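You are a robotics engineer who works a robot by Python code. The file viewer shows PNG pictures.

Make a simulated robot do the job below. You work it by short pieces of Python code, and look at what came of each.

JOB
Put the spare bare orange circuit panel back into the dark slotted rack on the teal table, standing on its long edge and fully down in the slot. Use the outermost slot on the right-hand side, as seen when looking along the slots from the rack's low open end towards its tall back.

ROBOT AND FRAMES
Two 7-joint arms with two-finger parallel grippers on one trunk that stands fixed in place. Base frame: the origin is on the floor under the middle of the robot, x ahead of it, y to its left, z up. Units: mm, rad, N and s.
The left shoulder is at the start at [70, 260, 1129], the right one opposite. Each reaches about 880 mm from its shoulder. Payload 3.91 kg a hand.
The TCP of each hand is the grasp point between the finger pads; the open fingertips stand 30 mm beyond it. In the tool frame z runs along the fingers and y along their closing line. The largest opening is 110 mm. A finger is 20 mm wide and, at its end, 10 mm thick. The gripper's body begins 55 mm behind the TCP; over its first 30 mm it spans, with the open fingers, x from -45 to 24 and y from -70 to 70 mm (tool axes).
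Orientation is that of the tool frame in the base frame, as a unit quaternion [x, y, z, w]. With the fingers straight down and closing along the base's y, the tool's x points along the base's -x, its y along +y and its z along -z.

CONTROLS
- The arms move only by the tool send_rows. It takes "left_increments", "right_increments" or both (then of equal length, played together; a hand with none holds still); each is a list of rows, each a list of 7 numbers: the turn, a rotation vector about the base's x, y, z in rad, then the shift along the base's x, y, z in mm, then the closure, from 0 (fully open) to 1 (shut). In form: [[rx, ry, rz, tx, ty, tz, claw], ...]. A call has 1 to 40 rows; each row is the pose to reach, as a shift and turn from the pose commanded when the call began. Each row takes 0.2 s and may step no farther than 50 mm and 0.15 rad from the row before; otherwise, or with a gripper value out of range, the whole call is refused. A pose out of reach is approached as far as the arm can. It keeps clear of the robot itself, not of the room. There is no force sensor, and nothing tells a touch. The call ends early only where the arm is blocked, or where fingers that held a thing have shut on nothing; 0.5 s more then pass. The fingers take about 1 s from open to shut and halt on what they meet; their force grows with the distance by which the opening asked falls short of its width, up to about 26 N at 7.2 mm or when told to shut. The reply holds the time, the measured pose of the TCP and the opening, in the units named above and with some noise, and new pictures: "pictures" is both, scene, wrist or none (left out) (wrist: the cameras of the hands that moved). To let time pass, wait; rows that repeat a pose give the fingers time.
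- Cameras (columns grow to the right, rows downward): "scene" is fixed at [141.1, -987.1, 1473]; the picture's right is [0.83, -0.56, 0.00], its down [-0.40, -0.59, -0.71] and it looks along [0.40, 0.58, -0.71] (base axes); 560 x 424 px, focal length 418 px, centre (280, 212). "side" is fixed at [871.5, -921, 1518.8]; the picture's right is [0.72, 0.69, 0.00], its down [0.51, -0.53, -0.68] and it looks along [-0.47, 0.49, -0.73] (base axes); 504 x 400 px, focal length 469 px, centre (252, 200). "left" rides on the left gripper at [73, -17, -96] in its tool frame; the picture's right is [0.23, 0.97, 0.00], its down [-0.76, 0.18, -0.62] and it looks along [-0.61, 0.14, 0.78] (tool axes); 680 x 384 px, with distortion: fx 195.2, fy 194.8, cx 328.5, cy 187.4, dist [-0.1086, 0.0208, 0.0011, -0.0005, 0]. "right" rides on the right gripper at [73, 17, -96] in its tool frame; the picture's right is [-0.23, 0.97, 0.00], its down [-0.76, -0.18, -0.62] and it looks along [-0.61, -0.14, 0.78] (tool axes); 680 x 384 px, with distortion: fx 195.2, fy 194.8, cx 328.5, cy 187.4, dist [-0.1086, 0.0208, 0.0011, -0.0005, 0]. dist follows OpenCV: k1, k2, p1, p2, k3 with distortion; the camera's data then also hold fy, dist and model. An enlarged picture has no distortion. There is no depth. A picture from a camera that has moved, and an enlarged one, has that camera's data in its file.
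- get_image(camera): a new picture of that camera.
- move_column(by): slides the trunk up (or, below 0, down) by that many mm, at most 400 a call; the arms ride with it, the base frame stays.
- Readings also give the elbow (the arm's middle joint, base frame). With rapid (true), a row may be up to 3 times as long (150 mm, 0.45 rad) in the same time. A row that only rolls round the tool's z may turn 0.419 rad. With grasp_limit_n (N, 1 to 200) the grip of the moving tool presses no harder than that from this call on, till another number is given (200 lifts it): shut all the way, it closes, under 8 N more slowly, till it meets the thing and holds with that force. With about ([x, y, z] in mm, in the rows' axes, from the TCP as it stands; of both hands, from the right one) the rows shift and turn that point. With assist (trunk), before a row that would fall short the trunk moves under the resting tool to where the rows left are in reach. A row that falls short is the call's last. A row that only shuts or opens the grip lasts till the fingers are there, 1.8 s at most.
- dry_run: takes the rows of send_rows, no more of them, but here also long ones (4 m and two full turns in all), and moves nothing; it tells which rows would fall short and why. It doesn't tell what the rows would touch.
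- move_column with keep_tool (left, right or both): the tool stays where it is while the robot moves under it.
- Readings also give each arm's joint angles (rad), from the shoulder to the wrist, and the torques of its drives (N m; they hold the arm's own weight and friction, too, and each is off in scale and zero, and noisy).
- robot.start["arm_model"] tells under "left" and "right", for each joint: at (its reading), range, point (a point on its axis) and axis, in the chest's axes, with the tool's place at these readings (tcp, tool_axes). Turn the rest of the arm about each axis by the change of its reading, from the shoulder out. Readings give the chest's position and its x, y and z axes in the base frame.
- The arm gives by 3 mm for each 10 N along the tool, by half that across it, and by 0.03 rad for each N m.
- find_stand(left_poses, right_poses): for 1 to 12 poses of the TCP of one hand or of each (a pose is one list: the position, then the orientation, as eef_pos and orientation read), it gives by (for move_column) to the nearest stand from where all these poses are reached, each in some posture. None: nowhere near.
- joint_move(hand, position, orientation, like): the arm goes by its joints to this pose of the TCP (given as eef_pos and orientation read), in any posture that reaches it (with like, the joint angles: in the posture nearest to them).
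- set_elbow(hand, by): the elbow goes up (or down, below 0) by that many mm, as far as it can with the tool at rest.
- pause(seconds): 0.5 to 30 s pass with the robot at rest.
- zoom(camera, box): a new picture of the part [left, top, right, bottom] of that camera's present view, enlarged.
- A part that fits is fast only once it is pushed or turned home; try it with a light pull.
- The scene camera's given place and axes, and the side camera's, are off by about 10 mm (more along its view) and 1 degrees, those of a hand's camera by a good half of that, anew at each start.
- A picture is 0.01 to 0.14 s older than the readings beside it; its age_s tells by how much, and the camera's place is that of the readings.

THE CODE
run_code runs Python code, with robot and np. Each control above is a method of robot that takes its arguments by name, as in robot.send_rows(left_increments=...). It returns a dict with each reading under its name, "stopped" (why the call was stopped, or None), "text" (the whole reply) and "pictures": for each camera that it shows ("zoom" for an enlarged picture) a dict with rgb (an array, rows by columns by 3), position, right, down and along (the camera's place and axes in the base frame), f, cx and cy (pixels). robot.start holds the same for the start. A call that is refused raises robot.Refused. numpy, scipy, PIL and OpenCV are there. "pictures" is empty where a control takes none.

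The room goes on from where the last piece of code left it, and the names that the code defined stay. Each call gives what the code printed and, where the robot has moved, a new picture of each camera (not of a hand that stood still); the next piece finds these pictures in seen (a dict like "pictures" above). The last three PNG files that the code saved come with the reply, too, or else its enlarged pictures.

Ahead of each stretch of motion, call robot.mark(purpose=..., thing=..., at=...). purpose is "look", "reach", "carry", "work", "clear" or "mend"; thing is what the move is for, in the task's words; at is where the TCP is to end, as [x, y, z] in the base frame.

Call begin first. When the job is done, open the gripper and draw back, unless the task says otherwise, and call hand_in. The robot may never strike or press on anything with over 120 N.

Request:
begin()

```text
The code runs in /workdir/runs/start0.
clock: 0.0
left_eef_pos: [523.8, -66.7, 1063.5]
left_orientation: [0.0, 1.0, 0.0, 0.0]
left_gripper_width: 110.1
left_joint angles: [2.36, -0.291, -2.262, 1.299, -0.799, 0.956, -3.004]
left_joint torques: [20.29, 8.2, 1.51, -6.11, -0.02, -0.29, -0.22]
left_elbow: [336.1, 128.1, 1366.7]
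right_eef_pos: [422.9, -470.8, 1078.0]
right_orientation: [0.001, 1.0, -0.001, 0.0]
right_gripper_width: 109.9
right_joint angles: [-0.309, 2.347, 0.325, 1.923, -1.189, 0.646, 2.306]
right_joint torques: [12.74, 13.74, 5.92, -4.95, -0.18, 0.03, -0.12]
right_elbow: [181.9, -525.9, 1378.6]
trunk travel left (down, up): [-639.0, 301.0]
chest position: [0.1, -0.3, 1128.9]
chest axes: [[1.0, -0.0004, -0.0002], [0.0004, 1.0, 0.0003], [0.0002, -0.0003, 1.0]]
at 0 s; pictures: scene, right, left, side
```

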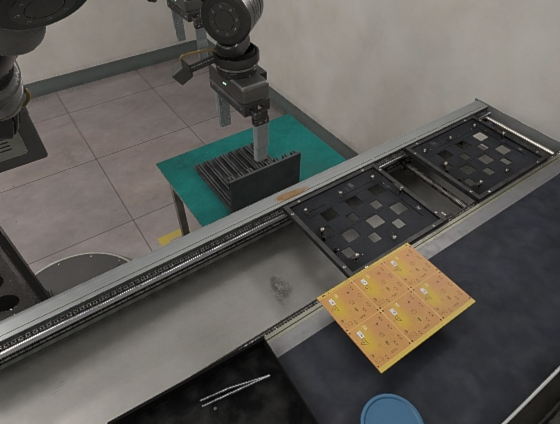

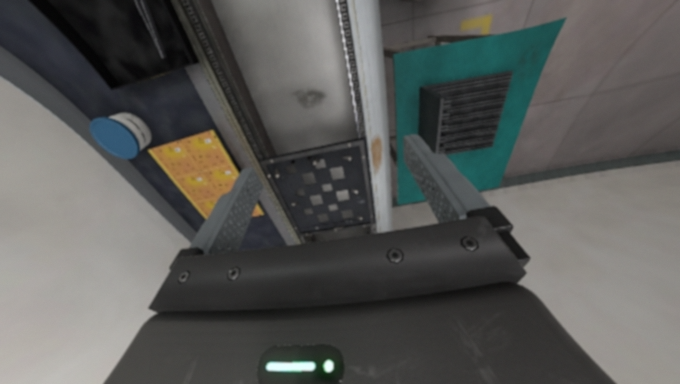

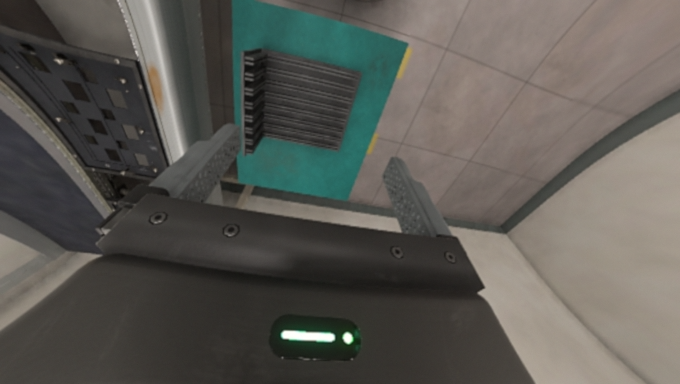

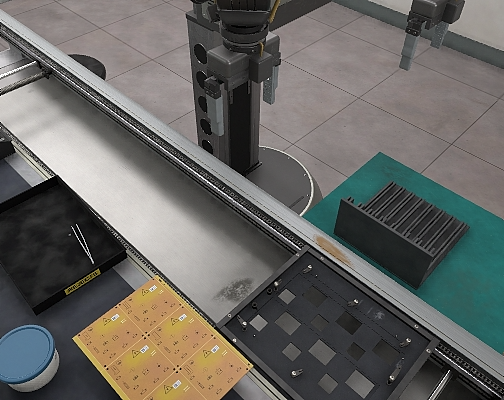

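```python
from PIL import Image
import json
print(robot.start.keys())
for k,v in robot.start['pictures'].items():
    print(k,{a:(b if a!='rgb' else b.shape) for a,b in v.items()})
print(json.dumps(robot.start['arm_model'],default=str))
def Z(cam,box,name):
    r=robot.zoom(camera=cam,box=box)
    p=r['pictures']['zoom']
    Image.fromarray(p['rgb']).save(name+'.png')
    print(name,{a:(b if a!='rgb' else b.shape) for a,b in p.items()})
    return p
zs_p=Z('scene',[305,225,485,385],'zs_p')
zd_p=Z('side',[60,260,270,400],'zd_p')
zs_r=Z('scene',[185,125,315,225],'zs_r')
```

```text
dict_keys(['stopped', 'text', 'clock', 'left_eef_pos', 'left_orientation', 'left_gripper_width', 'left_joint angles', 'left_joint torques', 'left_elbow', 'right_eef_pos', 'right_orientation', 'right_gripper_width', 'right_joint angles', 'right_joint torques', 'right_elbow', 'trunk travel left (down, up)', 'chest position', 'chest axes', 'pictures', 'arm_model'])
scene {'position': array([ 141.1, -987.1, 1473. ]), 'right': array([ 0.8262, -0.5634,  0.    ]), 'down': array([-0.3995, -0.5858, -0.7051]), 'along': array([ 0.3973,  0.5826, -0.7091]), 'f': 417.6, 'cx': 280.0, 'cy': 212.0, 'age_s': 0.101, 'rgb': (424, 560, 3)}
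right {'position': array([ 350.2, -452.9, 1173.7]), 'right': array([0.2287, 0.9735, 0.0012]), 'down': array([ 0.7608, -0.1795,  0.6236]), 'along': array([ 0.6073, -0.1417, -0.7817]), 'f': 195.2, 'cx': 328.5, 'cy': 187.4, 'fy': 194.8, 'dist': array([-0.1086,  0.0208,  0.0011, -0.0005,  0.    ]), 'model': 'radial', 'age_s': 0.032, 'rgb': (384, 680, 3)}
left {'position': array([ 453.1,  -84.9, 1159.8]), 'right': array([-2.272e-01,  9.738e-01, -7.000e-04]), 'down': array([0.7621, 0.1782, 0.6225]), 'along': array([ 0.6063,  0.1409, -0.7827]), 'f': 195.2, 'cx': 328.5, 'cy': 187.4, 'fy': 194.8, 'dist': array([-0.1086,  0.0208,  0.0011, -0.0005,  0.    ]), 'model': 'radial', 'age_s': 0.05, 'rgb': (384, 680, 3)}
side {'position': array([ 871.5, -921. , 1518.8]), 'right': array([0.7208, 0.6931, 0.    ]), 'down': array([ 0.5072, -0.5274, -0.6816]), 'along': array([-0.4725,  0.4913, -0.7317]), 'f': 469.0, 'cx': 252.0, 'cy': 200.0, 'age_s': 0.1, 'rgb': (400, 504, 3)}
{"left": {"at": [2.35899, -0.29217, -2.26195, 1.29887, -0.79849, 0.95627, -3.00371], "range": [[-1.15192, 2.96706], [-0.40143, 2.56563], [-2.56563, 2.56563], [0.03491, 2.51327], [-1.46608, 1.46608], [-2.00713, 2.00713], [-3.00197, 3.00197]], "point": [[69.8, 188.1, 0.0], [69.8, 260.4, 0.0], [146.5, 227.8, 77.1], [334.5, 128.6, 238.2], [460.3, -56.8, 170.3], [523.0, -65.5, 125.6], [523.1, -65.5, 70.6]], "axis": [[0.0, -1.0, 0.0003], [-0.7092, 0.0002, 0.705], [-0.6751, 0.2879, -0.6792], [0.6759, 0.6103, -0.4132], [-0.571, 0.0792, -0.8171], [0.1378, 0.9905, -0.0003], [-0.0001, 0.0004, 1.0]], "slides": [false, false, false, false, false, false, false], "tcp": [523.1, -65.6, -64.4], "tool_axes": [[-1.0, 0.0004, -0.0001], [0.0004, 1.0, -0.0004], [0.0001, -0.0004, -1.0]]}, "right": {"at": [-0.30927, 2.34782, 0.32515, 1.92265, -1.18927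, 0.64647, 2.30645], "range": [[-1.15192, 2.96706], [-0.40143, 2.56563], [-2.56563, 2.56563], [0.03491, 2.51327], [-1.46608, 1.46608], [-2.00713, 2.00713], [-3.00197, 3.00197]], "point": [[69.8, -187.5, 0.1], [69.8, -259.9, 0.2], [94.0, -340.8, 76.0], [180.7, -522.7, 250.7], [392.0, -435.2, 200.5], [423.3, -469.9, 138.6], [423.3, -469.9, 83.6]], "axis": [[0.0, -1.0, 0.0003], [-0.9526, 0.0001, 0.3042], [0.2132, -0.7129, 0.6681], [-0.0988, 0.6646, 0.7407], [0.5351, -0.592, 0.6026], [0.7419, 0.6705, 0.0], [0.0002, -0.0002, -1.0]], "slides": [false, false, false, false, false, false, false], "tcp": [423.3, -469.9, -51.4], "tool_axes": [[-1.0, 0.0007, -0.0002], [0.0007, 1.0, -0.0002], [0.0002, -0.0002, -1.0]]}}
zs_p {'position': array([ 141.1, -987.1, 1473. ]), 'right': array([ 0.8262, -0.5634,  0.    ]), 'down': array([-0.3995, -0.5858, -0.7051]), 'along': array([ 0.3973,  0.5826, -0.7091]), 'f': 1106.6, 'cx': -24.8, 'cy': -34.4, 'age_s': 0.101, 'rgb': (424, 560, 3)}
zd_p {'position': array([ 871.5, -921. , 1518.8]), 'right': array([0.7208, 0.6931, 0.    ]), 'down': array([ 0.5072, -0.5274, -0.6816]), 'along': array([-0.4725,  0.4913, -0.7317]), 'f': 1125.5, 'cx': 460.8, 'cy': -80.0, 'age_s': 0.1, 'rgb': (400, 504, 3)}
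zs_r {'position': array([ 141.1, -987.1, 1473. ]), 'right': array([ 0.8262, -0.5634,  0.    ]), 'down': array([-0.3995, -0.5858, -0.7051]), 'along': array([ 0.3973,  0.5826, -0.7091]), 'f': 1770.6, 'cx': 407.2, 'cy': 368.9, 'age_s': 0.101, 'rgb': (424, 560, 3)}
at 0 s; pictures: zs_p.png, zd_p.png, zs_r.png
```

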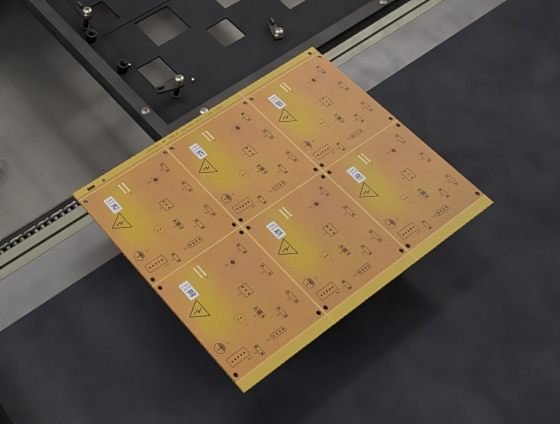

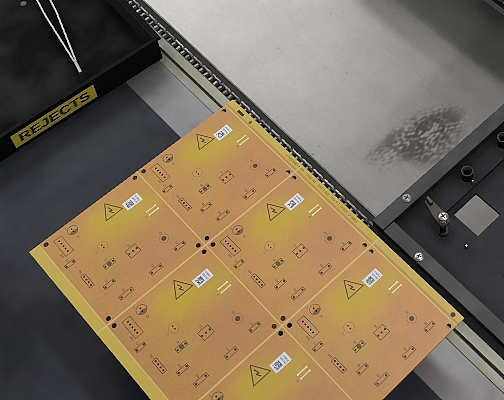

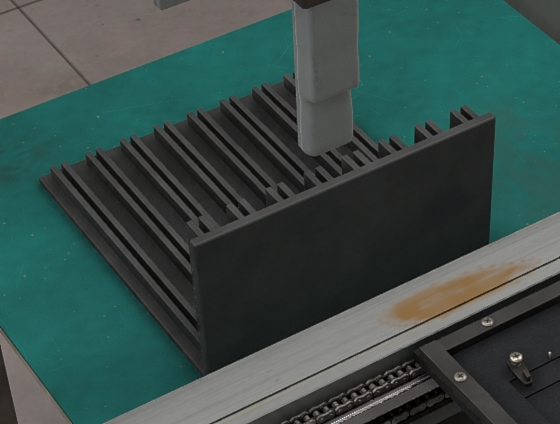

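```python
zd_r=Z('side',[325,172,480,296],'zd_r')
zl_r=Z('left',[225,35,385,165],'zl_r')
zr_p=Z('right',[110,105,300,240],'zr_p')
```

```text
zd_r {'position': array([ 871.5, -921. , 1518.8]), 'right': array([0.7208, 0.6931, 0.    ]), 'down': array([ 0.5072, -0.5274, -0.6816]), 'along': array([-0.4725,  0.4913, -0.7317]), 'f': 1512.8, 'cx': -233.5, 'cy': 90.3, 'age_s': 0.1, 'rgb': (400, 504, 3)}
zl_r {'position': array([ 453.1,  -84.9, 1159.8]), 'right': array([-2.272e-01,  9.738e-01, -7.000e-04]), 'down': array([0.7621, 0.1782, 0.6225]), 'along': array([ 0.6063,  0.1409, -0.7827]), 'f': 513.1, 'cx': 409.6, 'cy': 444.1, 'age_s': 0.05, 'rgb': (385, 680, 3)}
zr_p {'position': array([ 350.2, -452.9, 1173.7]), 'right': array([0.2287, 0.9735, 0.0012]), 'down': array([ 0.7608, -0.1795,  0.6236]), 'along': array([ 0.6073, -0.1417, -0.7817]), 'f': 483.9, 'cx': 686.7, 'cy': 236.7, 'age_s': 0.032, 'rgb': (385, 680, 3)}
at 0 s; pictures: zd_r.png, zl_r.png, zr_p.png
```

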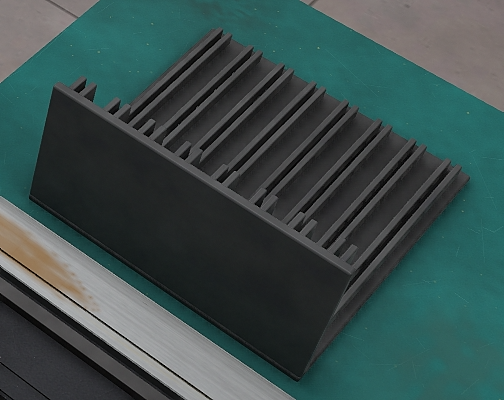

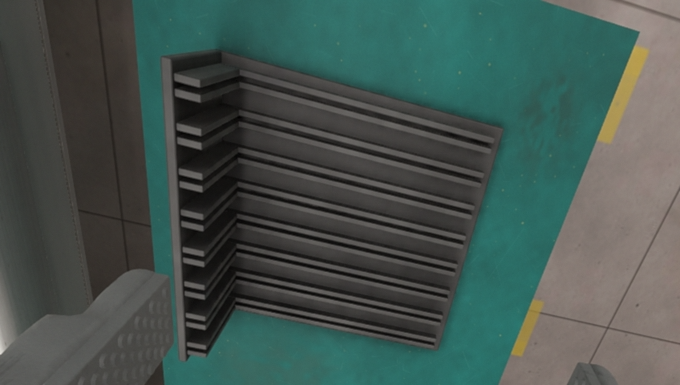

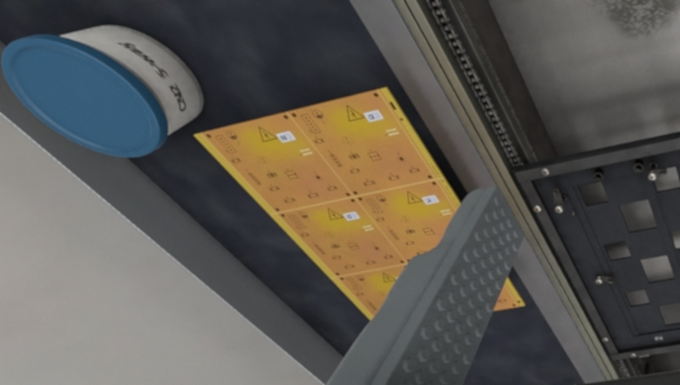

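```python
import cv2
from scipy.spatial.transform import Rotation as Rot
from scipy.optimize import least_squares
np.set_printoptions(precision=3,suppress=True,linewidth=150)
def ray(p,uv):
    u,v=uv
    if 'dist' in p:
        K=np.array([[p['f'],0,p['cx']],[0,p['fy'],p['cy']],[0,0,1]])
        x,y=cv2.undistortPoints(np.array([[[u,v]]],float),K,np.array(p['dist']))[0,0]
    else:
        x=(u-p['cx'])/p['f'];y=(v-p['cy'])/p['f']
    d=p['right']*x+p['down']*y+p['along']
    return np.array(p['position'],float),d/np.linalg.norm(d)
def tri(obs):
    A=np.zeros((3,3));b=np.zeros(3);rs=[]
    for p,uv in obs:
        o,d=ray(p,uv);M=np.eye(3)-np.outer(d,d);A+=M;b+=M@o;rs.append((o,M))
    X=np.linalg.solve(A,b)
    return X,[round(float(np.linalg.norm(M@(X-o))),1) for o,M in rs]
def onz(p,uv,z):
    o,d=ray(p,uv);return o+d*(z-o[2])/d[2]
def proj(p,X):
    X=np.atleast_2d(X)-p['position']
    c=np.stack([X@p['right'],X@p['down'],X@p['along']],1)
    if 'dist' in p:
        K=np.array([[p['f'],0,p['cx']],[0,p['fy'],p['cy']],[0,0,1]])
        return cv2.projectPoints(c,np.zeros(3),np.zeros(3),K,np.array(p['dist']))[0][:,0]
    return np.stack([p['cx']+p['f']*c[:,0]/c[:,2],p['cy']+p['f']*c[:,1]/c[:,2]],1)
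A=tri([(zs_p,(74,193)),(zd_p,(233,100)),(zr_p,(387,87))])
B=tri([(zs_p,(312,47)),(zd_p,(464,318)),(zr_p,(524,306))])
D=tri([(zs_p,(243,392)),(zd_p,(29,251)),(zr_p,(194,134))])
print(A,B,D)
print(onz(zs_p,(494,202),(B[0][2]+D[0][2])/2))
print(np.linalg.norm(A[0]-B[0]),np.linalg.norm(A[0]-D[0]))
# rack
print('top back near robot',tri([(zs_r,(192,243)),(zd_r,(53,87)),(zl_r,(161,57))]))
print('top back far',tri([(zs_r,(495,117)),(zd_r,(350,273)),(zl_r,(180,361))]))
print('open end near',tri([(zs_r,(39,179)),(zl_r,(503,128))]))
print('open end far',tri([(zd_r,(470,177)),(zl_r,(439,350))]))
print('table corner',tri([(robot.start['pictures']['scene'],(157,164)),(robot.start['pictures']['side'],(380,152)),(zl_r,(639,32))]))
zr_r=Z('right',[405,55,530,165],'zr_r')
```

```text
(array([ 430.519, -692.225,  835.429]), [11.5, 11.6, 0.5]) (array([ 661.881, -692.588,  834.429]), [13.7, 12.5, 2.1]) (array([ 429.201, -856.865,  836.208]), [12.7, 12.8, 0.5])
[ 659.786 -843.708  835.319]
231.36428096169314 164.6471954146412
top back near robot (array([ 501.915, -238.431,  740.557]), [15.3, 14.8, 2.6])
top back far (array([ 735.863, -237.261,  737.004]), [15.4, 13.9, 3.8])
open end near (array([493.202,   7.468, 646.332]), [2.0, 2.0])
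open end far (array([740.816,  19.434, 592.568]), [1.0, 1.0])
table corner (array([412.136, 101.101, 615.892]), [15.5, 15.3, 5.1])
zr_r {'position': array([ 350.2, -452.9, 1173.7]), 'right': array([0.229, 0.974, 0.001]), 'down': array([ 0.761, -0.179,  0.624]), 'along': array([ 0.607, -0.142, -0.782]), 'f': 570.5, 'cx': -116.3, 'cy': 451.6, 'age_s': 0.032, 'rgb': (385, 680, 3)}
at 0 s; pictures: zr_r.png
```

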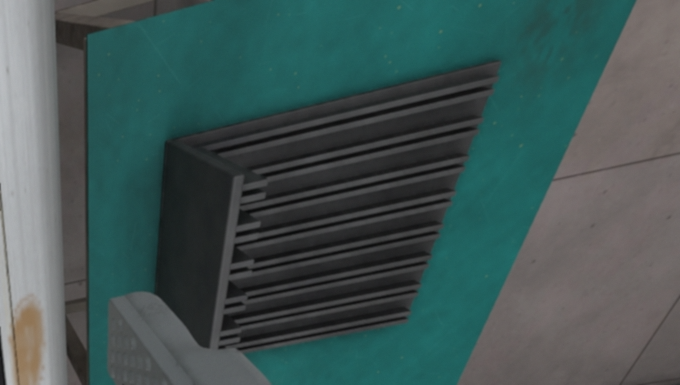

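```python
zs_g=Z('scene',[180,70,310,170],'zs_g')
zd_g=Z('side',[185,45,305,145],'zd_g')
zd_gl=Z('side',[380,0,480,80],'zd_gl')
```

```text
zs_g {'position': array([ 141.1, -987.1, 1473. ]), 'right': array([ 0.826, -0.563,  0.   ]), 'down': array([-0.4  , -0.586, -0.705]), 'along': array([ 0.397,  0.583, -0.709]), 'f': 1770.6, 'cx': 428.4, 'cy': 602.1, 'age_s': 0.101, 'rgb': (424, 560, 3)}
zd_g {'position': array([ 871.5, -921. , 1518.8]), 'right': array([0.721, 0.693, 0.   ]), 'down': array([ 0.507, -0.527, -0.682]), 'along': array([-0.472,  0.491, -0.732]), 'f': 1875.9, 'cx': 280.0, 'cy': 620.0, 'age_s': 0.1, 'rgb': (400, 504, 3)}
zd_gl {'position': array([ 871.5, -921. , 1518.8]), 'right': array([0.721, 0.693, 0.   ]), 'down': array([ 0.507, -0.527, -0.682]), 'along': array([-0.472,  0.491, -0.732]), 'f': 2344.8, 'cx': -638.0, 'cy': 1000.0, 'age_s': 0.1, 'rgb': (400, 504, 3)}
at 0 s; pictures: zs_g.png, zd_g.png, zd_gl.png
```

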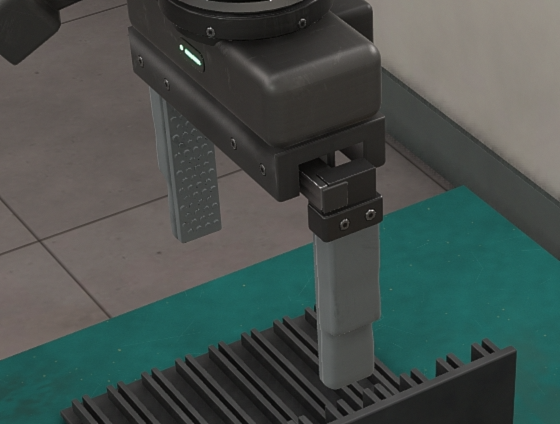

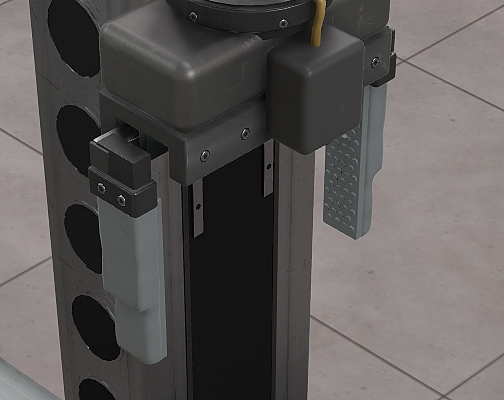

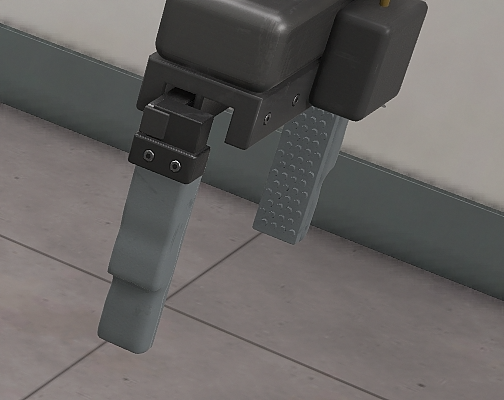

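```python
zs_c=Z('scene',[275,155,455,290],'zs_c')
zd_c=Z('side',[215,235,445,400],'zd_c')
zr_c=Z('right',[250,130,385,245],'zr_c')
```

```text
zs_c {'position': array([ 141.1, -987.1, 1473. ]), 'right': array([ 0.826, -0.563,  0.   ]), 'down': array([-0.4  , -0.586, -0.705]), 'along': array([ 0.397,  0.583, -0.709]), 'f': 1299.2, 'cx': 15.6, 'cy': 179.3, 'age_s': 0.101, 'rgb': (424, 560, 3)}
zd_c {'position': array([ 871.5, -921. , 1518.8]), 'right': array([0.721, 0.693, 0.   ]), 'down': array([ 0.507, -0.527, -0.682]), 'along': array([-0.472,  0.491, -0.732]), 'f': 1027.6, 'cx': 81.1, 'cy': -38.3, 'age_s': 0.1, 'rgb': (400, 504, 3)}
zr_c {'position': array([ 350.2, -452.9, 1173.7]), 'right': array([0.229, 0.974, 0.001]), 'down': array([ 0.761, -0.179,  0.624]), 'along': array([ 0.607, -0.142, -0.782]), 'f': 634.7, 'cx': 377.3, 'cy': 192.4, 'age_s': 0.032, 'rgb': (385, 680, 3)}
at 0 s; pictures: zs_c.png, zd_c.png, zr_c.png
```

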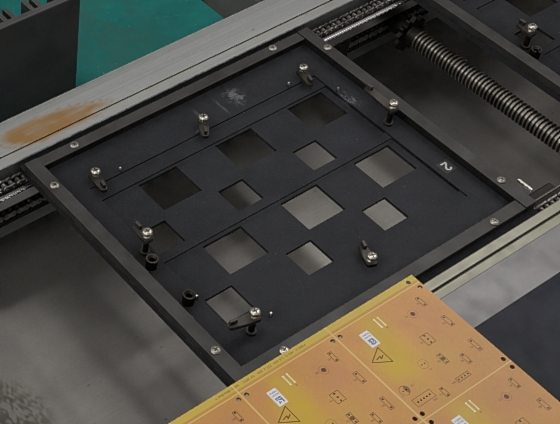

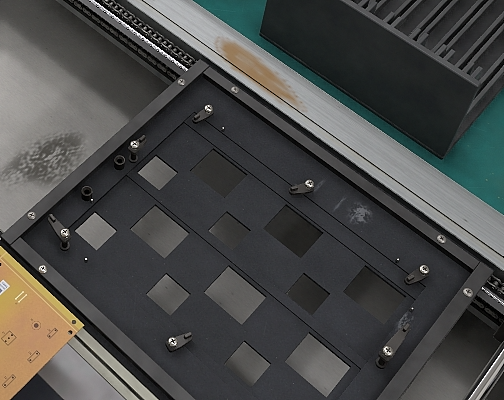

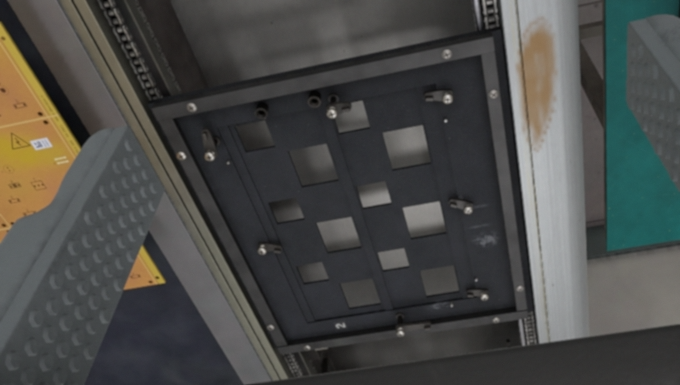

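```python
zl_c=Z('left',[0,20,180,200],'zl_c')
zs_t=Z('scene',[180,290,440,424],'zs_t')
zd_t=Z('side',[0,170,200,400],'zd_t')
```

```text
zl_c {'position': array([ 453.1,  -84.9, 1159.8]), 'right': array([-0.227,  0.974, -0.001]), 'down': array([0.762, 0.178, 0.623]), 'along': array([ 0.606,  0.141, -0.783]), 'f': 358.4, 'cx': 826.6, 'cy': 359.1, 'age_s': 0.05, 'rgb': (385, 680, 3)}
zs_t {'position': array([ 141.1, -987.1, 1473. ]), 'right': array([ 0.826, -0.563,  0.   ]), 'down': array([-0.4  , -0.586, -0.705]), 'along': array([ 0.397,  0.583, -0.709]), 'f': 899.4, 'cx': 215.4, 'cy': -32.6, 'age_s': 0.101, 'rgb': (424, 560, 3)}
zd_t {'position': array([ 871.5, -921. , 1518.8]), 'right': array([0.721, 0.693, 0.   ]), 'down': array([ 0.507, -0.527, -0.682]), 'along': array([-0.472,  0.491, -0.732]), 'f': 815.6, 'cx': 438.3, 'cy': 52.2, 'age_s': 0.1, 'rgb': (400, 504, 3)}
at 0 s; pictures: zl_c.png, zs_t.png, zd_t.png
```

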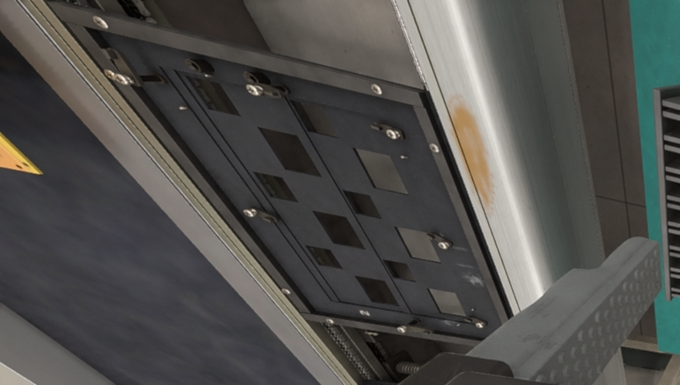

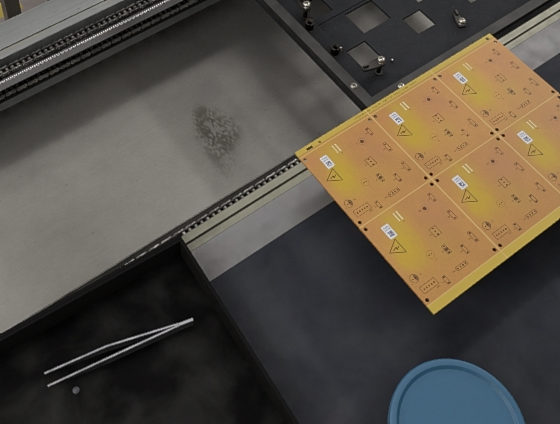

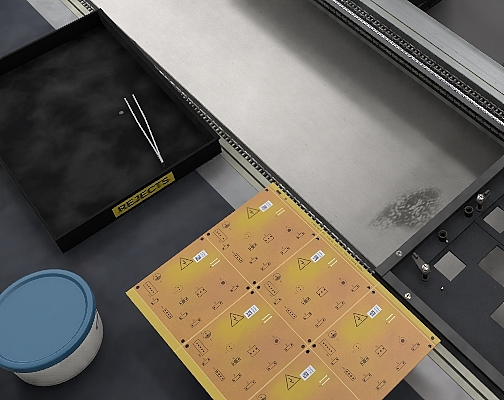

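```python
S0=robot.start['pictures']
def pose_of(r,h): return np.array(r[h+'_eef_pos'],float),Rot.from_quat(r[h+'_orientation']).as_matrix()
for p in [zs_p,zs_r,zs_g,zs_c,zs_t,S0['scene']]: p['cam']='scene'
for p in [zd_p,zd_r,zd_g,zd_gl,zd_c,zd_t,S0['side']]: p['cam']='side'
for p in [zr_p,zr_r,zr_c,S0['right']]: p['cam']='right'
for p in [zl_r,zl_c,S0['left']]: p['cam']='left'
OBS={
'P1':[(zs_c,(55,185)),(zd_c,(181,82)),(zr_c,(447,54)),(zl_c,(376,90))],
'P2':[(zs_c,(74,146)),(zd_c,(234,90)),(zr_c,(493,94)),(zl_c,(434,148))],
'P3':[(zs_c,(215,350)),(zd_c,(31,216)),(zr_c,(192,107)),(zl_c,(100,22))],
'P4':[(zs_c,(284,350)),(zd_c,(43,269)),(zr_c,(181,156)),(zl_c,(110,74))],
'P5':[(zs_c,(272,47)),(zd_c,(441,239)),(zr_c,(520,288))],
'P6':[(zs_c,(328,47)),(zd_c,(467,293)),(zr_c,(496,319))],
'P7':[(zs_c,(501,180)),(zr_c,(308,347)),(zl_c,(330,321))],
'P8':[(zs_c,(494,222)),(zr_c,(271,327)),(zl_c,(286,291))],
'C1':[(zs_c,(96,172)),(zd_c,(208,108)),(zr_c,(448,98)),(zl_c,(393,133))],
'C2':[(zs_c,(204,118)),(zd_c,(309,184)),(zr_c,(468,209)),(zl_c,(444,244))],
'C3':[(zs_c,(303,68)),(zd_c,(424,269)),(zr_c,(484,296)),(zl_c,(480,324))],
'C4':[(zs_c,(393,103)),(zd_c,(387,351)),(zr_c,(400,331)),(zl_c,(402,329))],
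'C5':[(zs_c,(371,256)),(zd_c,(172,342)),(zr_c,(262,250)),(zl_c,(249,213))],
'C6':[(zs_c,(255,313)),(zd_c,(64,233)),(zr_c,(209,156)),(zl_c,(122,79))],
'C7':[(zs_c,(147,233)),(zd_c,(133,144)),(zr_c,(332,113)),(zl_c,(253,90))],
'A':[(zs_p,(74,193)),(zd_p,(233,100)),(zr_p,(387,87))],
'B':[(zs_p,(312,47)),(zd_p,(464,318)),(zr_p,(524,306)),(zl_c,(42,174))],
'D':[(zs_p,(243,392)),(zd_p,(29,251)),(zr_p,(194,134))],
'RT1':[(zs_r,(194,246)),(zd_r,(53,88)),(zl_r,(161,57)),(zr_r,(234,177))],
'RT2':[(zs_r,(496,118)),(zd_r,(350,274)),(zl_r,(180,361))],
'RO1':[(zs_r,(39,179)),(zl_r,(503,128)),(zr_r,(500,61))],
'RO2':[(zd_r,(470,177)),(zl_r,(439,350)),(zr_r,(407,323))],
'T1':[(S0['scene'],(157,164)),(S0['side'],(380,152)),(zl_r,(639,32)),(S0['right'],(566,18))],
}
KN=[(zs_g,(181,243),(413.2,-415.4,1047.7)),(zs_g,(221,229),(433.2,-415.4,1047.7)),(zs_g,(329,391),(413.2,-535.4,1047.7)),(zs_g,(376,374),(433.2,-535.4,1047.7)),
(zd_g,(324,224),(413.2,-415.4,1047.7)),(zd_g,(356,240),(433.2,-415.4,1047.7)),(zd_g,(117,346),(413.2,-535.4,1047.7)),(zd_g,(152,366),(433.2,-535.4,1047.7)),
(zd_gl,(252,228),(513.5,-11.2,1034)),(zd_gl,(295,245),(533.5,-11.2,1034)),(zd_gl,(96,336),(513.5,-131.2,1034)),(zd_gl,(141,355),(533.5,-131.2,1034))]
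CAMS=['scene','side','right','left']
def corr(p,c):
    R=np.stack([p['right'],p['down'],p['along']],1)
    q=dict(p);q['position']=p['position']+R@c[:3]
    R2=R@Rot.from_rotvec(c[3:]).as_matrix()
    q['right'],q['down'],q['along']=R2.T
    return q
def BA(OBS,KN,extra=None):
    names=list(OBS)
    x0=np.concatenate([np.zeros(24)]+[tri(OBS[n])[0] for n in names])
    def res(x):
        C={c:x[6*i:6*i+6] for i,c in enumerate(CAMS)}
        P={n:x[24+3*i:27+3*i] for i,n in enumerate(names)}
        r=[]
        for n in names:
            for p,uv in OBS[n]:
                r+=list((proj(corr(p,C[p['cam']]),P[n])[0]-uv)/1.0)
        for p,uv,X in KN:
            r+=list((proj(corr(p,C[p['cam']]),np.array(X))[0]-uv)/2.5)
        for c in CAMS:
            s=1 if c in('scene','side') else 0.55
            r+=list(C[c]/(s*np.array([7,7,12,.012,.012,.012])))
        if extra: r+=extra(P)
        return np.array(r)
    s=least_squares(res,x0,loss='soft_l1',x_scale='jac')
    x=s.x
    print('cost',s.cost,len(s.fun),'max',np.abs(s.fun).max())
    return {c:x[6*i:6*i+6] for i,c in enumerate(CAMS)},{n:x[24+3*i:27+3*i] for i,n in enumerate(names)},s
def ex(P):
    zs=np.array([P['P%d'%i][2] for i in range(1,9)])
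    return list((zs-zs.mean())/0.5)+[(P['RT1'][2]-P['RT2'][2])/0.7,(P['RO1'][2]-P['RO2'][2])/0.7]
CC,PP,s=BA(OBS,KN,ex)
for k,v in CC.items(): print(k,v)
for k,v in PP.items(): print(k,v)
print(np.linalg.norm(PP['A']-PP['B']),np.linalg.norm(PP['A']-PP['D']))
```

```text
cost 23.449958125606365 224 max 2.461457067388187
scene [  1.863   0.049 -15.909  -0.012   0.009   0.   ]
side [-4.477  0.224  1.419  0.007  0.01  -0.007]
right [-0.83  -1.704  1.724 -0.003 -0.002 -0.002]
left [ 5.167  0.737 -0.724 -0.016  0.001  0.008]
P1 [ 554.14  -453.401  772.049]
P2 [ 592.93  -426.059  771.418]
P3 [ 553.111 -640.871  772.028]
P4 [ 592.21  -666.788  771.686]
P5 [ 802.229 -425.895  771.62 ]
P6 [ 840.807 -452.776  771.698]
P7 [ 839.949 -641.612  771.865]
P8 [ 802.204 -667.482  771.603]
C1 [ 588.913 -458.205  770.86 ]
C2 [ 697.338 -458.847  770.496]
C3 [ 806.108 -459.15   770.767]
C4 [ 821.629 -542.682  785.432]
C5 [ 702.284 -640.379  771.398]
C6 [ 588.422 -638.872  785.738]
C7 [ 573.15  -539.858  786.044]
A [ 431.507 -695.702  831.997]
B [ 664.456 -696.726  831.445]
D [ 429.75  -862.114  832.294]
RT1 [ 505.591 -235.208  732.583]
RT2 [ 742.26  -235.988  732.563]
RO1 [505.873  23.511 609.806]
RO2 [742.876  25.214 609.792]
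T1 [414.755 113.414 604.437]
232.95107573399855 166.42216504324074
at 0 s; pictures: none, as the robot has not moved
```

```python
def c(p): return corr(p,CC[p['cam']])
print('tray top corner',tri([(c(zs_t),(181,236)),(c(zd_t),(219,138))]))
print('tweezer',tri([(c(zs_t),(192,321)),(c(zd_t),(162,162))]))
print('tub lid',tri([(c(zd_t),(43,320)),(c(zr_p),(82,94))]))
for z in (720,730,740,750,760,770):
    print(z,onz(c(zs_t),(213,281),z),onz(c(zs_t),(333,202),z),onz(c(zd_t),(197,171),z),onz(c(zd_t),(232,209),z),onz(c(zr_p),(350,0),z))
zr_t=Z('right',[0,0,280,180],'zr_t')
zl_p=Z('left',[0,60,100,200],'zl_p')
zr_u=Z('right',[190,110,270,190],'zr_u')
```

```text
tray top corner (array([ 320.046, -689.109,  797.074]), [0.2, 0.2])
tweezer (array([ 291.577, -747.602,  782.334]), [0.6, 0.6])
tub lid (array([ 388.698, -927.937,  819.547]), [3.7, 3.7])
720 [ 340.468 -706.85   720.   ] [ 478.135 -707.068  720.   ] [ 282.987 -710.668  720.   ] [ 354.969 -713.319  720.   ] [ 382.535 -759.473  720.   ]
730 [ 337.796 -710.653  730.   ] [ 473.662 -710.867  730.   ] [ 290.318 -713.336  730.   ] [ 361.398 -715.954  730.   ] [ 381.809 -752.696  730.   ]
740 [ 335.125 -714.455  740.   ] [ 469.189 -714.667  740.   ] [ 297.649 -716.005  740.   ] [ 367.826 -718.59   740.   ] [ 381.082 -745.919  740.   ]
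750 [ 332.453 -718.257  750.   ] [ 464.716 -718.467  750.   ] [ 304.98  -718.674  750.   ] [ 374.255 -721.225  750.   ] [ 380.356 -739.142  750.   ]
760 [ 329.782 -722.06   760.   ] [ 460.244 -722.266  760.   ] [ 312.311 -721.342  760.   ] [ 380.683 -723.861  760.   ] [ 379.63  -732.366  760.   ]
770 [ 327.11  -725.862  770.   ] [ 455.771 -726.066  770.   ] [ 319.642 -724.011  770.   ] [ 387.112 -726.496  770.   ] [ 378.904 -725.589  770.   ]
zr_t {'position': array([ 350.2, -452.9, 1173.7]), 'right': array([0.229, 0.974, 0.001]), 'down': array([ 0.761, -0.179,  0.624]), 'along': array([ 0.607, -0.142, -0.782]), 'f': 353.9, 'cx': 721.4, 'cy': 398.3, 'age_s': 0.032, 'rgb': (385, 680, 3)}
zl_p {'position': array([ 453.1,  -84.9, 1159.8]), 'right': array([-0.227,  0.974, -0.001]), 'down': array([0.762, 0.178, 0.623]), 'along': array([ 0.606,  0.141, -0.783]), 'f': 459.8, 'cx': 1086.1, 'cy': 351.8, 'age_s': 0.05, 'rgb': (385, 680, 3)}
zr_u {'position': array([ 350.2, -452.9, 1173.7]), 'right': array([0.229, 0.974, 0.001]), 'down': array([ 0.761, -0.179,  0.624]), 'along': array([ 0.607, -0.142, -0.782]), 'f': 869.6, 'cx': 803.6, 'cy': 372.9, 'age_s': 0.032, 'rgb': (385, 680, 3)}
at 0 s; pictures: zr_t.png, zl_p.png, zr_u.png
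```

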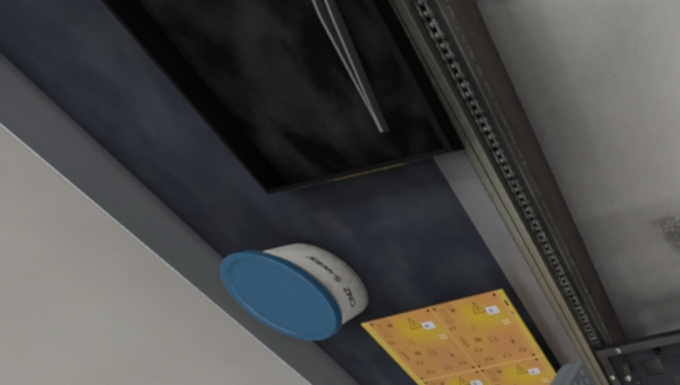

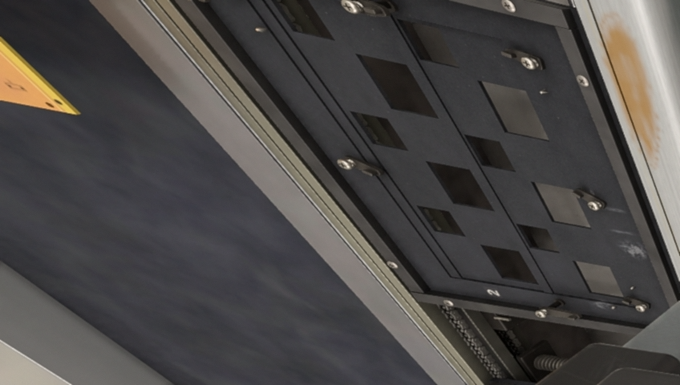

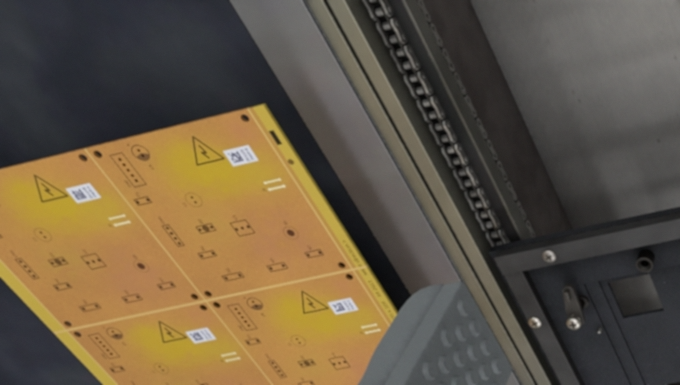

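```python
zl_s=Z('left',[235,38,305,88],'zl_s')
zs_s=Z('scene',[188,150,268,210],'zs_s')
zd_s=Z('side',[330,175,410,239],'zd_s')
for p,k in((zl_s,'left'),(zs_s,'scene'),(zd_s,'side'),(zr_t,'right'),(zl_p,'left'),(zr_u,'right')): p['cam']=k
```

```text
zl_s {'position': array([ 453.1,  -84.9, 1159.8]), 'right': array([-0.227,  0.974, -0.001]), 'down': array([0.762, 0.178, 0.623]), 'along': array([ 0.606,  0.141, -0.783]), 'f': 1223.0, 'cx': 736.7, 'cy': 1029.8, 'age_s': 0.05, 'rgb': (385, 680, 3)}
zs_s {'position': array([ 141.1, -987.1, 1473. ]), 'right': array([ 0.826, -0.563,  0.   ]), 'down': array([-0.4  , -0.586, -0.705]), 'along': array([ 0.397,  0.583, -0.709]), 'f': 2923.2, 'cx': 644.0, 'cy': 436.0, 'age_s': 0.101, 'rgb': (424, 560, 3)}
zd_s {'position': array([ 871.5, -921. , 1518.8]), 'right': array([0.721, 0.693, 0.   ]), 'down': array([ 0.507, -0.527, -0.682]), 'along': array([-0.472,  0.491, -0.732]), 'f': 2931.0, 'cx': -485.5, 'cy': 156.2, 'age_s': 0.1, 'rgb': (400, 504, 3)}
at 0 s; pictures: zl_s.png, zs_s.png, zd_s.png
```

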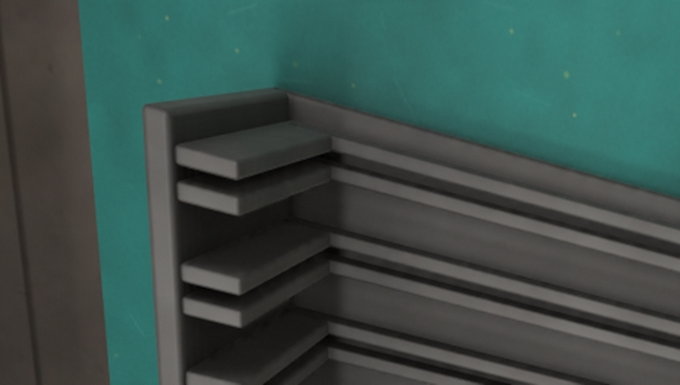

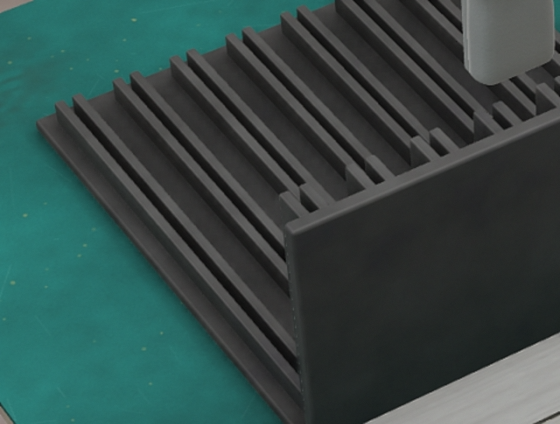

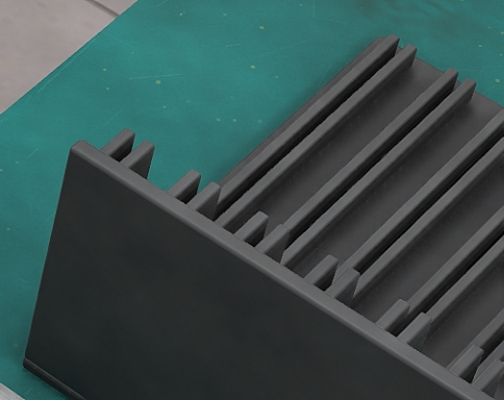

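```python
# vertical rib top front centres
print('vrib1',tri([(c(zl_s),(238,169)),(c(zs_s),(283,193)),(c(zd_s),(130,130))]))
print('vrib2',tri([(c(zl_s),(239,206)),(c(zs_s),(305,184)),(c(zd_s),(150,142))]))
print('vrib3',tri([(c(zl_s),(240,286)),(c(zs_s),(351,164)),(c(zd_s),(197,171))]))
print('vrib4',tri([(c(zl_s),(241,319)),(c(zs_s),(372,155)),(c(zd_s),(217,184))]))
print('hrib1 end',tri([(c(zs_s),(60,102)),(c(zd_s),(395,36))]))
print('hrib2 end',tri([(c(zs_s),(78,96)),(c(zd_s),(413,46))]))
print('hrib3 end',tri([(c(zs_s),(118,79)),(c(zd_s),(454,70))]))
print('hrib4 end',tri([(c(zs_s),(136,72)),(c(zd_s),(472,80))]))
for z in (618,620,622):
    print(z,[onz(c(zl_s),uv,z) for uv in [(332,136),(332,150),(331,166),(331,179),(679,229),(679,243),(679,258),(679,271)]])
print([onz(c(zl_s),uv,730) for uv in [(238,161),(238,178),(239,197),(239,214),(177,146),(177,163),(179,182),(179,199),(145,106),(167,110)]])
print('base-back',onz(c(zl_s),(287,93),610))
# gripper body
print('rail corner -y,+x low',tri([(c(zs_g),(385,163)),(c(zd_g),(187,185))]))
print('rail corner -y,+x top',tri([(c(zs_g),(386,117)),(c(zd_g),(184,139))]))
print('rail corner -y,-x top',tri([(c(zs_g),(273,156)),(c(zd_g),(99,91))]))
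print('body corner -y,+x top',tri([(c(zs_g),(377,48)),(c(zd_g),(186,68))]))
print('body corner -y,-x top',tri([(c(zs_g),(271,80)),(c(zd_g),(102,25))]))
```

```text
vrib1 (array([ 514.819, -210.465,  731.459]), [0.1, 0.5, 0.6])
vrib2 (array([ 524.104, -210.611,  731.629]), [0.3, 0.8, 0.7])
vrib3 (array([ 544.992, -210.759,  731.799]), [0.5, 0.6, 0.7])
vrib4 (array([ 554.168, -210.904,  731.836]), [0.7, 0.9, 0.5])
hrib1 end (array([516.07 ,  16.503, 623.056]), [0.9, 0.9])
hrib2 end (array([525.115,  16.538, 622.75 ]), [1.2, 1.2])
hrib3 end (array([545.919,  16.306, 623.088]), [0.8, 0.8])
hrib4 end (array([555.009,  15.7  , 623.642]), [0.9, 0.9])
618 [array([ 513.833, -212.021,  618.   ]), array([ 518.003, -211.951,  618.   ]), array([ 522.911, -212.224,  618.   ]), array([ 526.882, -212.16 ,  618.   ]), array([513.856, -85.339, 618.   ]), array([518.202, -84.486, 618.   ]), array([522.918, -83.562, 618.   ]), array([527.056, -82.75 , 618.   ])]
620 [array([ 513.605, -211.534,  620.   ]), array([ 517.76 , -211.465,  620.   ]), array([ 522.65 , -211.737,  620.   ]), array([ 526.606, -211.673,  620.   ]), array([513.628, -85.318, 620.   ]), array([517.958, -84.469, 620.   ]), array([522.657, -83.548, 620.   ]), array([526.78 , -82.739, 620.   ])]
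622 [array([ 513.377, -211.047,  622.   ]), array([ 517.517, -210.978,  622.   ]), array([ 522.389, -211.249,  622.   ]), array([ 526.331, -211.185,  622.   ]), array([513.401, -85.298, 622.   ]), array([517.715, -84.452, 622.   ]), array([522.396, -83.534, 622.   ]), array([526.504, -82.729, 622.   ])]
[array([ 512.999, -210.965,  730.   ]), array([ 517.152, -211.087,  730.   ]), array([ 521.801, -210.942,  730.   ]), array([ 526.083, -211.066,  730.   ]), array([ 513.237, -227.82 ,  730.   ]), array([ 517.364, -228.063,  730.   ]), array([ 521.92 , -227.774,  730.   ]), array([ 526.175, -228.021,  730.   ]), array([ 505.743, -236.009,  730.   ]), array([ 505.311, -230.055,  730.   ])]
base-back [ 505.608 -229.839  610.   ]
rail corner -y,+x low (array([ 445.861, -525.685, 1132.922]), [0.3, 0.3])
rail corner -y,+x top (array([ 445.892, -526.597, 1152.234]), [0.4, 0.4])
rail corner -y,-x top (array([ 399.897, -525.111, 1151.382]), [0.2, 0.2])
body corner -y,+x top (array([ 444.523, -523.456, 1178.063]), [0.5, 0.5])
body corner -y,-x top (array([ 402.159, -523.419, 1178.394]), [0.3, 0.3])
at 0 s; pictures: none, as the robot has not moved
```

```python
R0=np.diag([-1.,1,-1])
def Rx(a): return Rot.from_rotvec([np.radians(a),0,0]).as_matrix()
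def Ry(a): return Rot.from_rotvec([0,np.radians(a),0]).as_matrix()
def Rz(a): return Rot.from_rotvec([0,0,np.radians(a)]).as_matrix()
cmd={'right':(np.array([423.2,-470.4,1077.7]),R0.copy()),'left':(np.array([523.5,-66.2,1064.]),R0.copy())}
def row(h,p,R,g):
    p0,Rc=cmd[h]
    return [float(v) for v in Rot.from_matrix(R@Rc.T).as_rotvec()]+[float(v) for v in np.array(p)-p0]+[float(g)]
Rg=Rx(-90)@R0; Ri=Rz(90)@R0
way=[((505,-610,860),Rg),((505,-640,832),Rg),((505,-705,832),Rg),((505,-700,900),Rg),((510,-450,1020),Rz(45)@Rx(-40)@R0),((520,-153,930),Ri),((520,-153,767),Ri)]
r=robot.dry_run(right_increments=[row('right',p,R,.6) for p,R in way]);print(r['text'])
for p in [(590,200,1030),(523,200,1064)]:
    r=robot.dry_run(left_increments=[row('left',p,R0,0)]);print(r['text'])
print(r.keys())
```

```text
right hand would fall short: row 1, 2, 3, 4, 5, 6, 7 (row 1: joint 2, 5 at its end (1 is at the shoulder); short by 123.0 mm and 0.733 rad; the last pose is in reach with the trunk moved by 50.0 mm; with assist the robot looks for a place from which the rows are in reach)
left hand would fall short: row 1 (row 1: joint 3, 7 at its end (1 is at the shoulder); short by 135.0 mm and 0.0 rad; another posture of the arm reaches the last pose; with assist the robot looks for a place from which the rows are in reach)
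left hand would fall short: row 1 (row 1: joint 3, 7 at its end (1 is at the shoulder); short by 94.0 mm and 0.0 rad; another posture of the arm reaches the last pose; with assist the robot looks for a place from which the rows are in reach)
dict_keys(['stopped', 'text', 'left hand would fall short', 'pictures'])
at 0 s; pictures: scene, side
```

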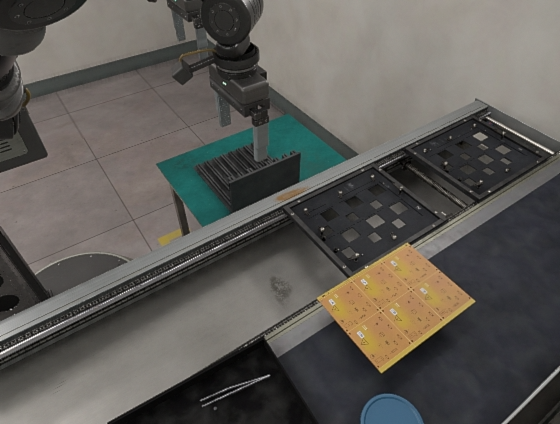

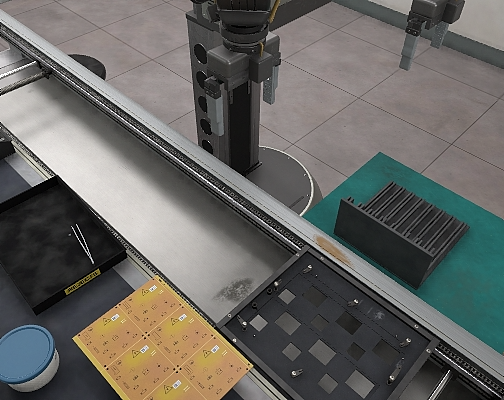

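```python
AM=robot.start['arm_model']
def rotm(a,t):
    K=np.array([[0,-a[2],a[1]],[a[2],0,-a[0]],[-a[1],a[0],0]])
    return np.eye(3)+np.sin(t)*K+(1-np.cos(t))*K@K
MM={h:dict(at=np.array(m['at']),rng=np.array(m['range']),pt=np.array(m['point']),ax=np.array(m['axis'])/np.linalg.norm(m['axis'],axis=1)[:,None],tcp=np.array(m['tcp']),T=np.array(m['tool_axes']).T) for h,m in AM.items()}
def fk(h,q,cz=1129.):
    m=MM[h];R=np.eye(3);t=np.array([0,0,cz]);pts=[];axs=[]
    for i in range(7):
        pts.append(R@m['pt'][i]+t);axs.append(R@m['ax'][i])
        Rj=rotm(m['ax'][i],q[i]-m['at'][i])
        t=t+R@(m['pt'][i]-Rj@m['pt'][i]);R=R@Rj
    return R@m['tcp']+t,R@m['T'],np.array(pts),np.array(axs)
def ik(h,p,R,q0,cz=1129.,it=60):
    m=MM[h];q=np.clip(np.array(q0,float),m['rng'][:,0],m['rng'][:,1])
    for k in range(it):
        P,Rr,pts,axs=fk(h,q,cz)
        e=np.concatenate([(np.array(p)-P)/300,Rot.from_matrix(R@Rr.T).as_rotvec()])
        if np.linalg.norm(e)<1e-4: break
        J=np.concatenate([np.cross(axs,P-pts)/300,axs],1).T
        free=np.ones(7,bool)
        for _ in range(3):
            Jf=J*free
            dq=Jf.T@np.linalg.solve(Jf@Jf.T+1e-3*np.eye(6),e)
            bad=((q<=m['rng'][:,0]+1e-6)&(dq<0))|((q>=m['rng'][:,1]-1e-6)&(dq>0))
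            if not bad.any(): break
            free&=~bad
        n=np.abs(dq).max()
        if n>.3: dq*=.3/n
        q=np.clip(q+dq,m['rng'][:,0],m['rng'][:,1])
    return q,np.linalg.norm(e)
def margin(h,q): m=MM[h];return np.minimum(q-m['rng'][:,0],m['rng'][:,1]-q).min()
rng=np.random.default_rng(0)
def sols(h,p,R,cz=1129.,n=40):
    out=[]
    for i in range(n):
        q,e=ik(h,p,R,rng.uniform(MM[h]['rng'][:,0],MM[h]['rng'][:,1]),cz)
        if e<1e-3: out.append(q)
    out.sort(key=lambda q:-margin(h,q));return out
import time;t0=time.time()
for h in ('right','left'):
  for nm,p,R in [('grasp',(505,-705,832),Rg),('insert',(520,-153,767),Ri)]:
    for cz in (1129,):
        ss=sols(h,p,R,cz,60);print(h,nm,cz,len(ss))
        for q in ss[:14]: print('  ',q,round(margin(h,q),2),fk(h,q,cz)[2][3])
print(time.time()-t0)
```

```text
right grasp 1129 18
   [ 0.615  0.079  0.641  1.182  0.942  0.154 -1.873] 0.48 [ 306.951 -308.164  836.743]
   [ 0.654  0.025  0.781  1.215  0.815  0.224 -1.969] 0.43 [ 317.191 -291.072  842.973]
   [ 0.581  0.142  0.488  1.142  1.068  0.064 -1.775] 0.4 [ 297.153 -327.869  832.901]
   [ 0.735 -0.052  1.018  1.261  0.584  0.314 -2.137] 0.35 [ 336.309 -266.611  858.968]
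   [ 0.813 -0.097  1.212  1.287  0.384  0.362 -2.278] 0.3 [ 352.839 -252.115  876.37 ]
   [ 1.027  1.022 -1.741  1.293  0.328 -1.849  0.374] 0.16 [ 258.15  -566.777 1008.993]
   [ 1.069  0.99  -1.898  1.247  0.662 -1.862  0.138] 0.15 [ 268.369 -560.161 1008.738]
   [ 0.862  0.968 -1.178  1.214 -0.82  -1.872  1.176] 0.14 [ 258.276 -555.333  983.269]
   [ 0.86   0.963 -1.166  1.206 -0.852 -1.874  1.201] 0.13 [ 259.274 -554.223  982.321]
   [ 0.534  0.322  0.067  1.029  1.345 -0.241 -1.546] 0.12 [ 278.857 -381.697  836.686]
   [ 0.855  0.931 -1.1    1.152 -1.038 -1.89   1.343] 0.12 [ 266.172 -546.934  977.052]
   [ 0.866  0.866 -1.017  1.026 -1.349 -1.928  1.599] 0.08 [ 282.476 -530.852  969.663]
   [ 1.218 -0.044  2.151  1.256 -0.611  0.306 -2.968] 0.03 [ 419.668 -269.172  982.281]
   [ 0.537  0.415 -0.167  0.969  1.457 -0.432 -1.446] 0.01 [ 274.291 -407.603  845.525]
right insert 1129 11
   [ 1.739  0.241 -2.256  1.684 -0.914  0.095  1.417] 0.31 [ 440.918 -326.778 1172.209]
   [ 1.463  0.357 -1.743  1.61  -1.365 -0.109  1.251] 0.1 [ 432.289 -363.207 1084.536]
   [ 1.462  0.357 -1.74   1.61  -1.367 -0.11   1.251] 0.1 [ 432.223 -363.267 1084.133]
   [ 1.436  0.36  -1.695  1.602 -1.403 -0.131  1.239] 0.06 [ 430.885 -364.262 1076.347]
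   [ 1.414  0.362 -1.655  1.596 -1.434 -0.15   1.23 ] 0.03 [ 429.64  -364.845 1069.453]
   [ 1.407  0.362 -1.643  1.594 -1.444 -0.156  1.227] 0.02 [ 429.265 -364.961 1067.429]
   [ 1.403  0.362 -1.636  1.593 -1.449 -0.159  1.226] 0.02 [ 429.039 -365.022 1066.229]
   [ 1.403  0.363 -1.635  1.593 -1.449 -0.159  1.225] 0.02 [ 429.027 -365.032 1066.176]
   [ 1.402  0.363 -1.633  1.592 -1.451 -0.161  1.225] 0.01 [ 428.953 -365.044 1065.779]
   [ 1.398  0.363 -1.627  1.591 -1.456 -0.164  1.224] 0.01 [ 428.745 -365.111 1064.716]
   [ 1.391  0.363 -1.614  1.589 -1.466 -0.17   1.221] 0.0 [ 428.323 -365.167 1062.495]
left grasp 1129 0
left insert 1129 0
4.058287620544434
at 0 s; pictures: none, as the robot has not moved
```

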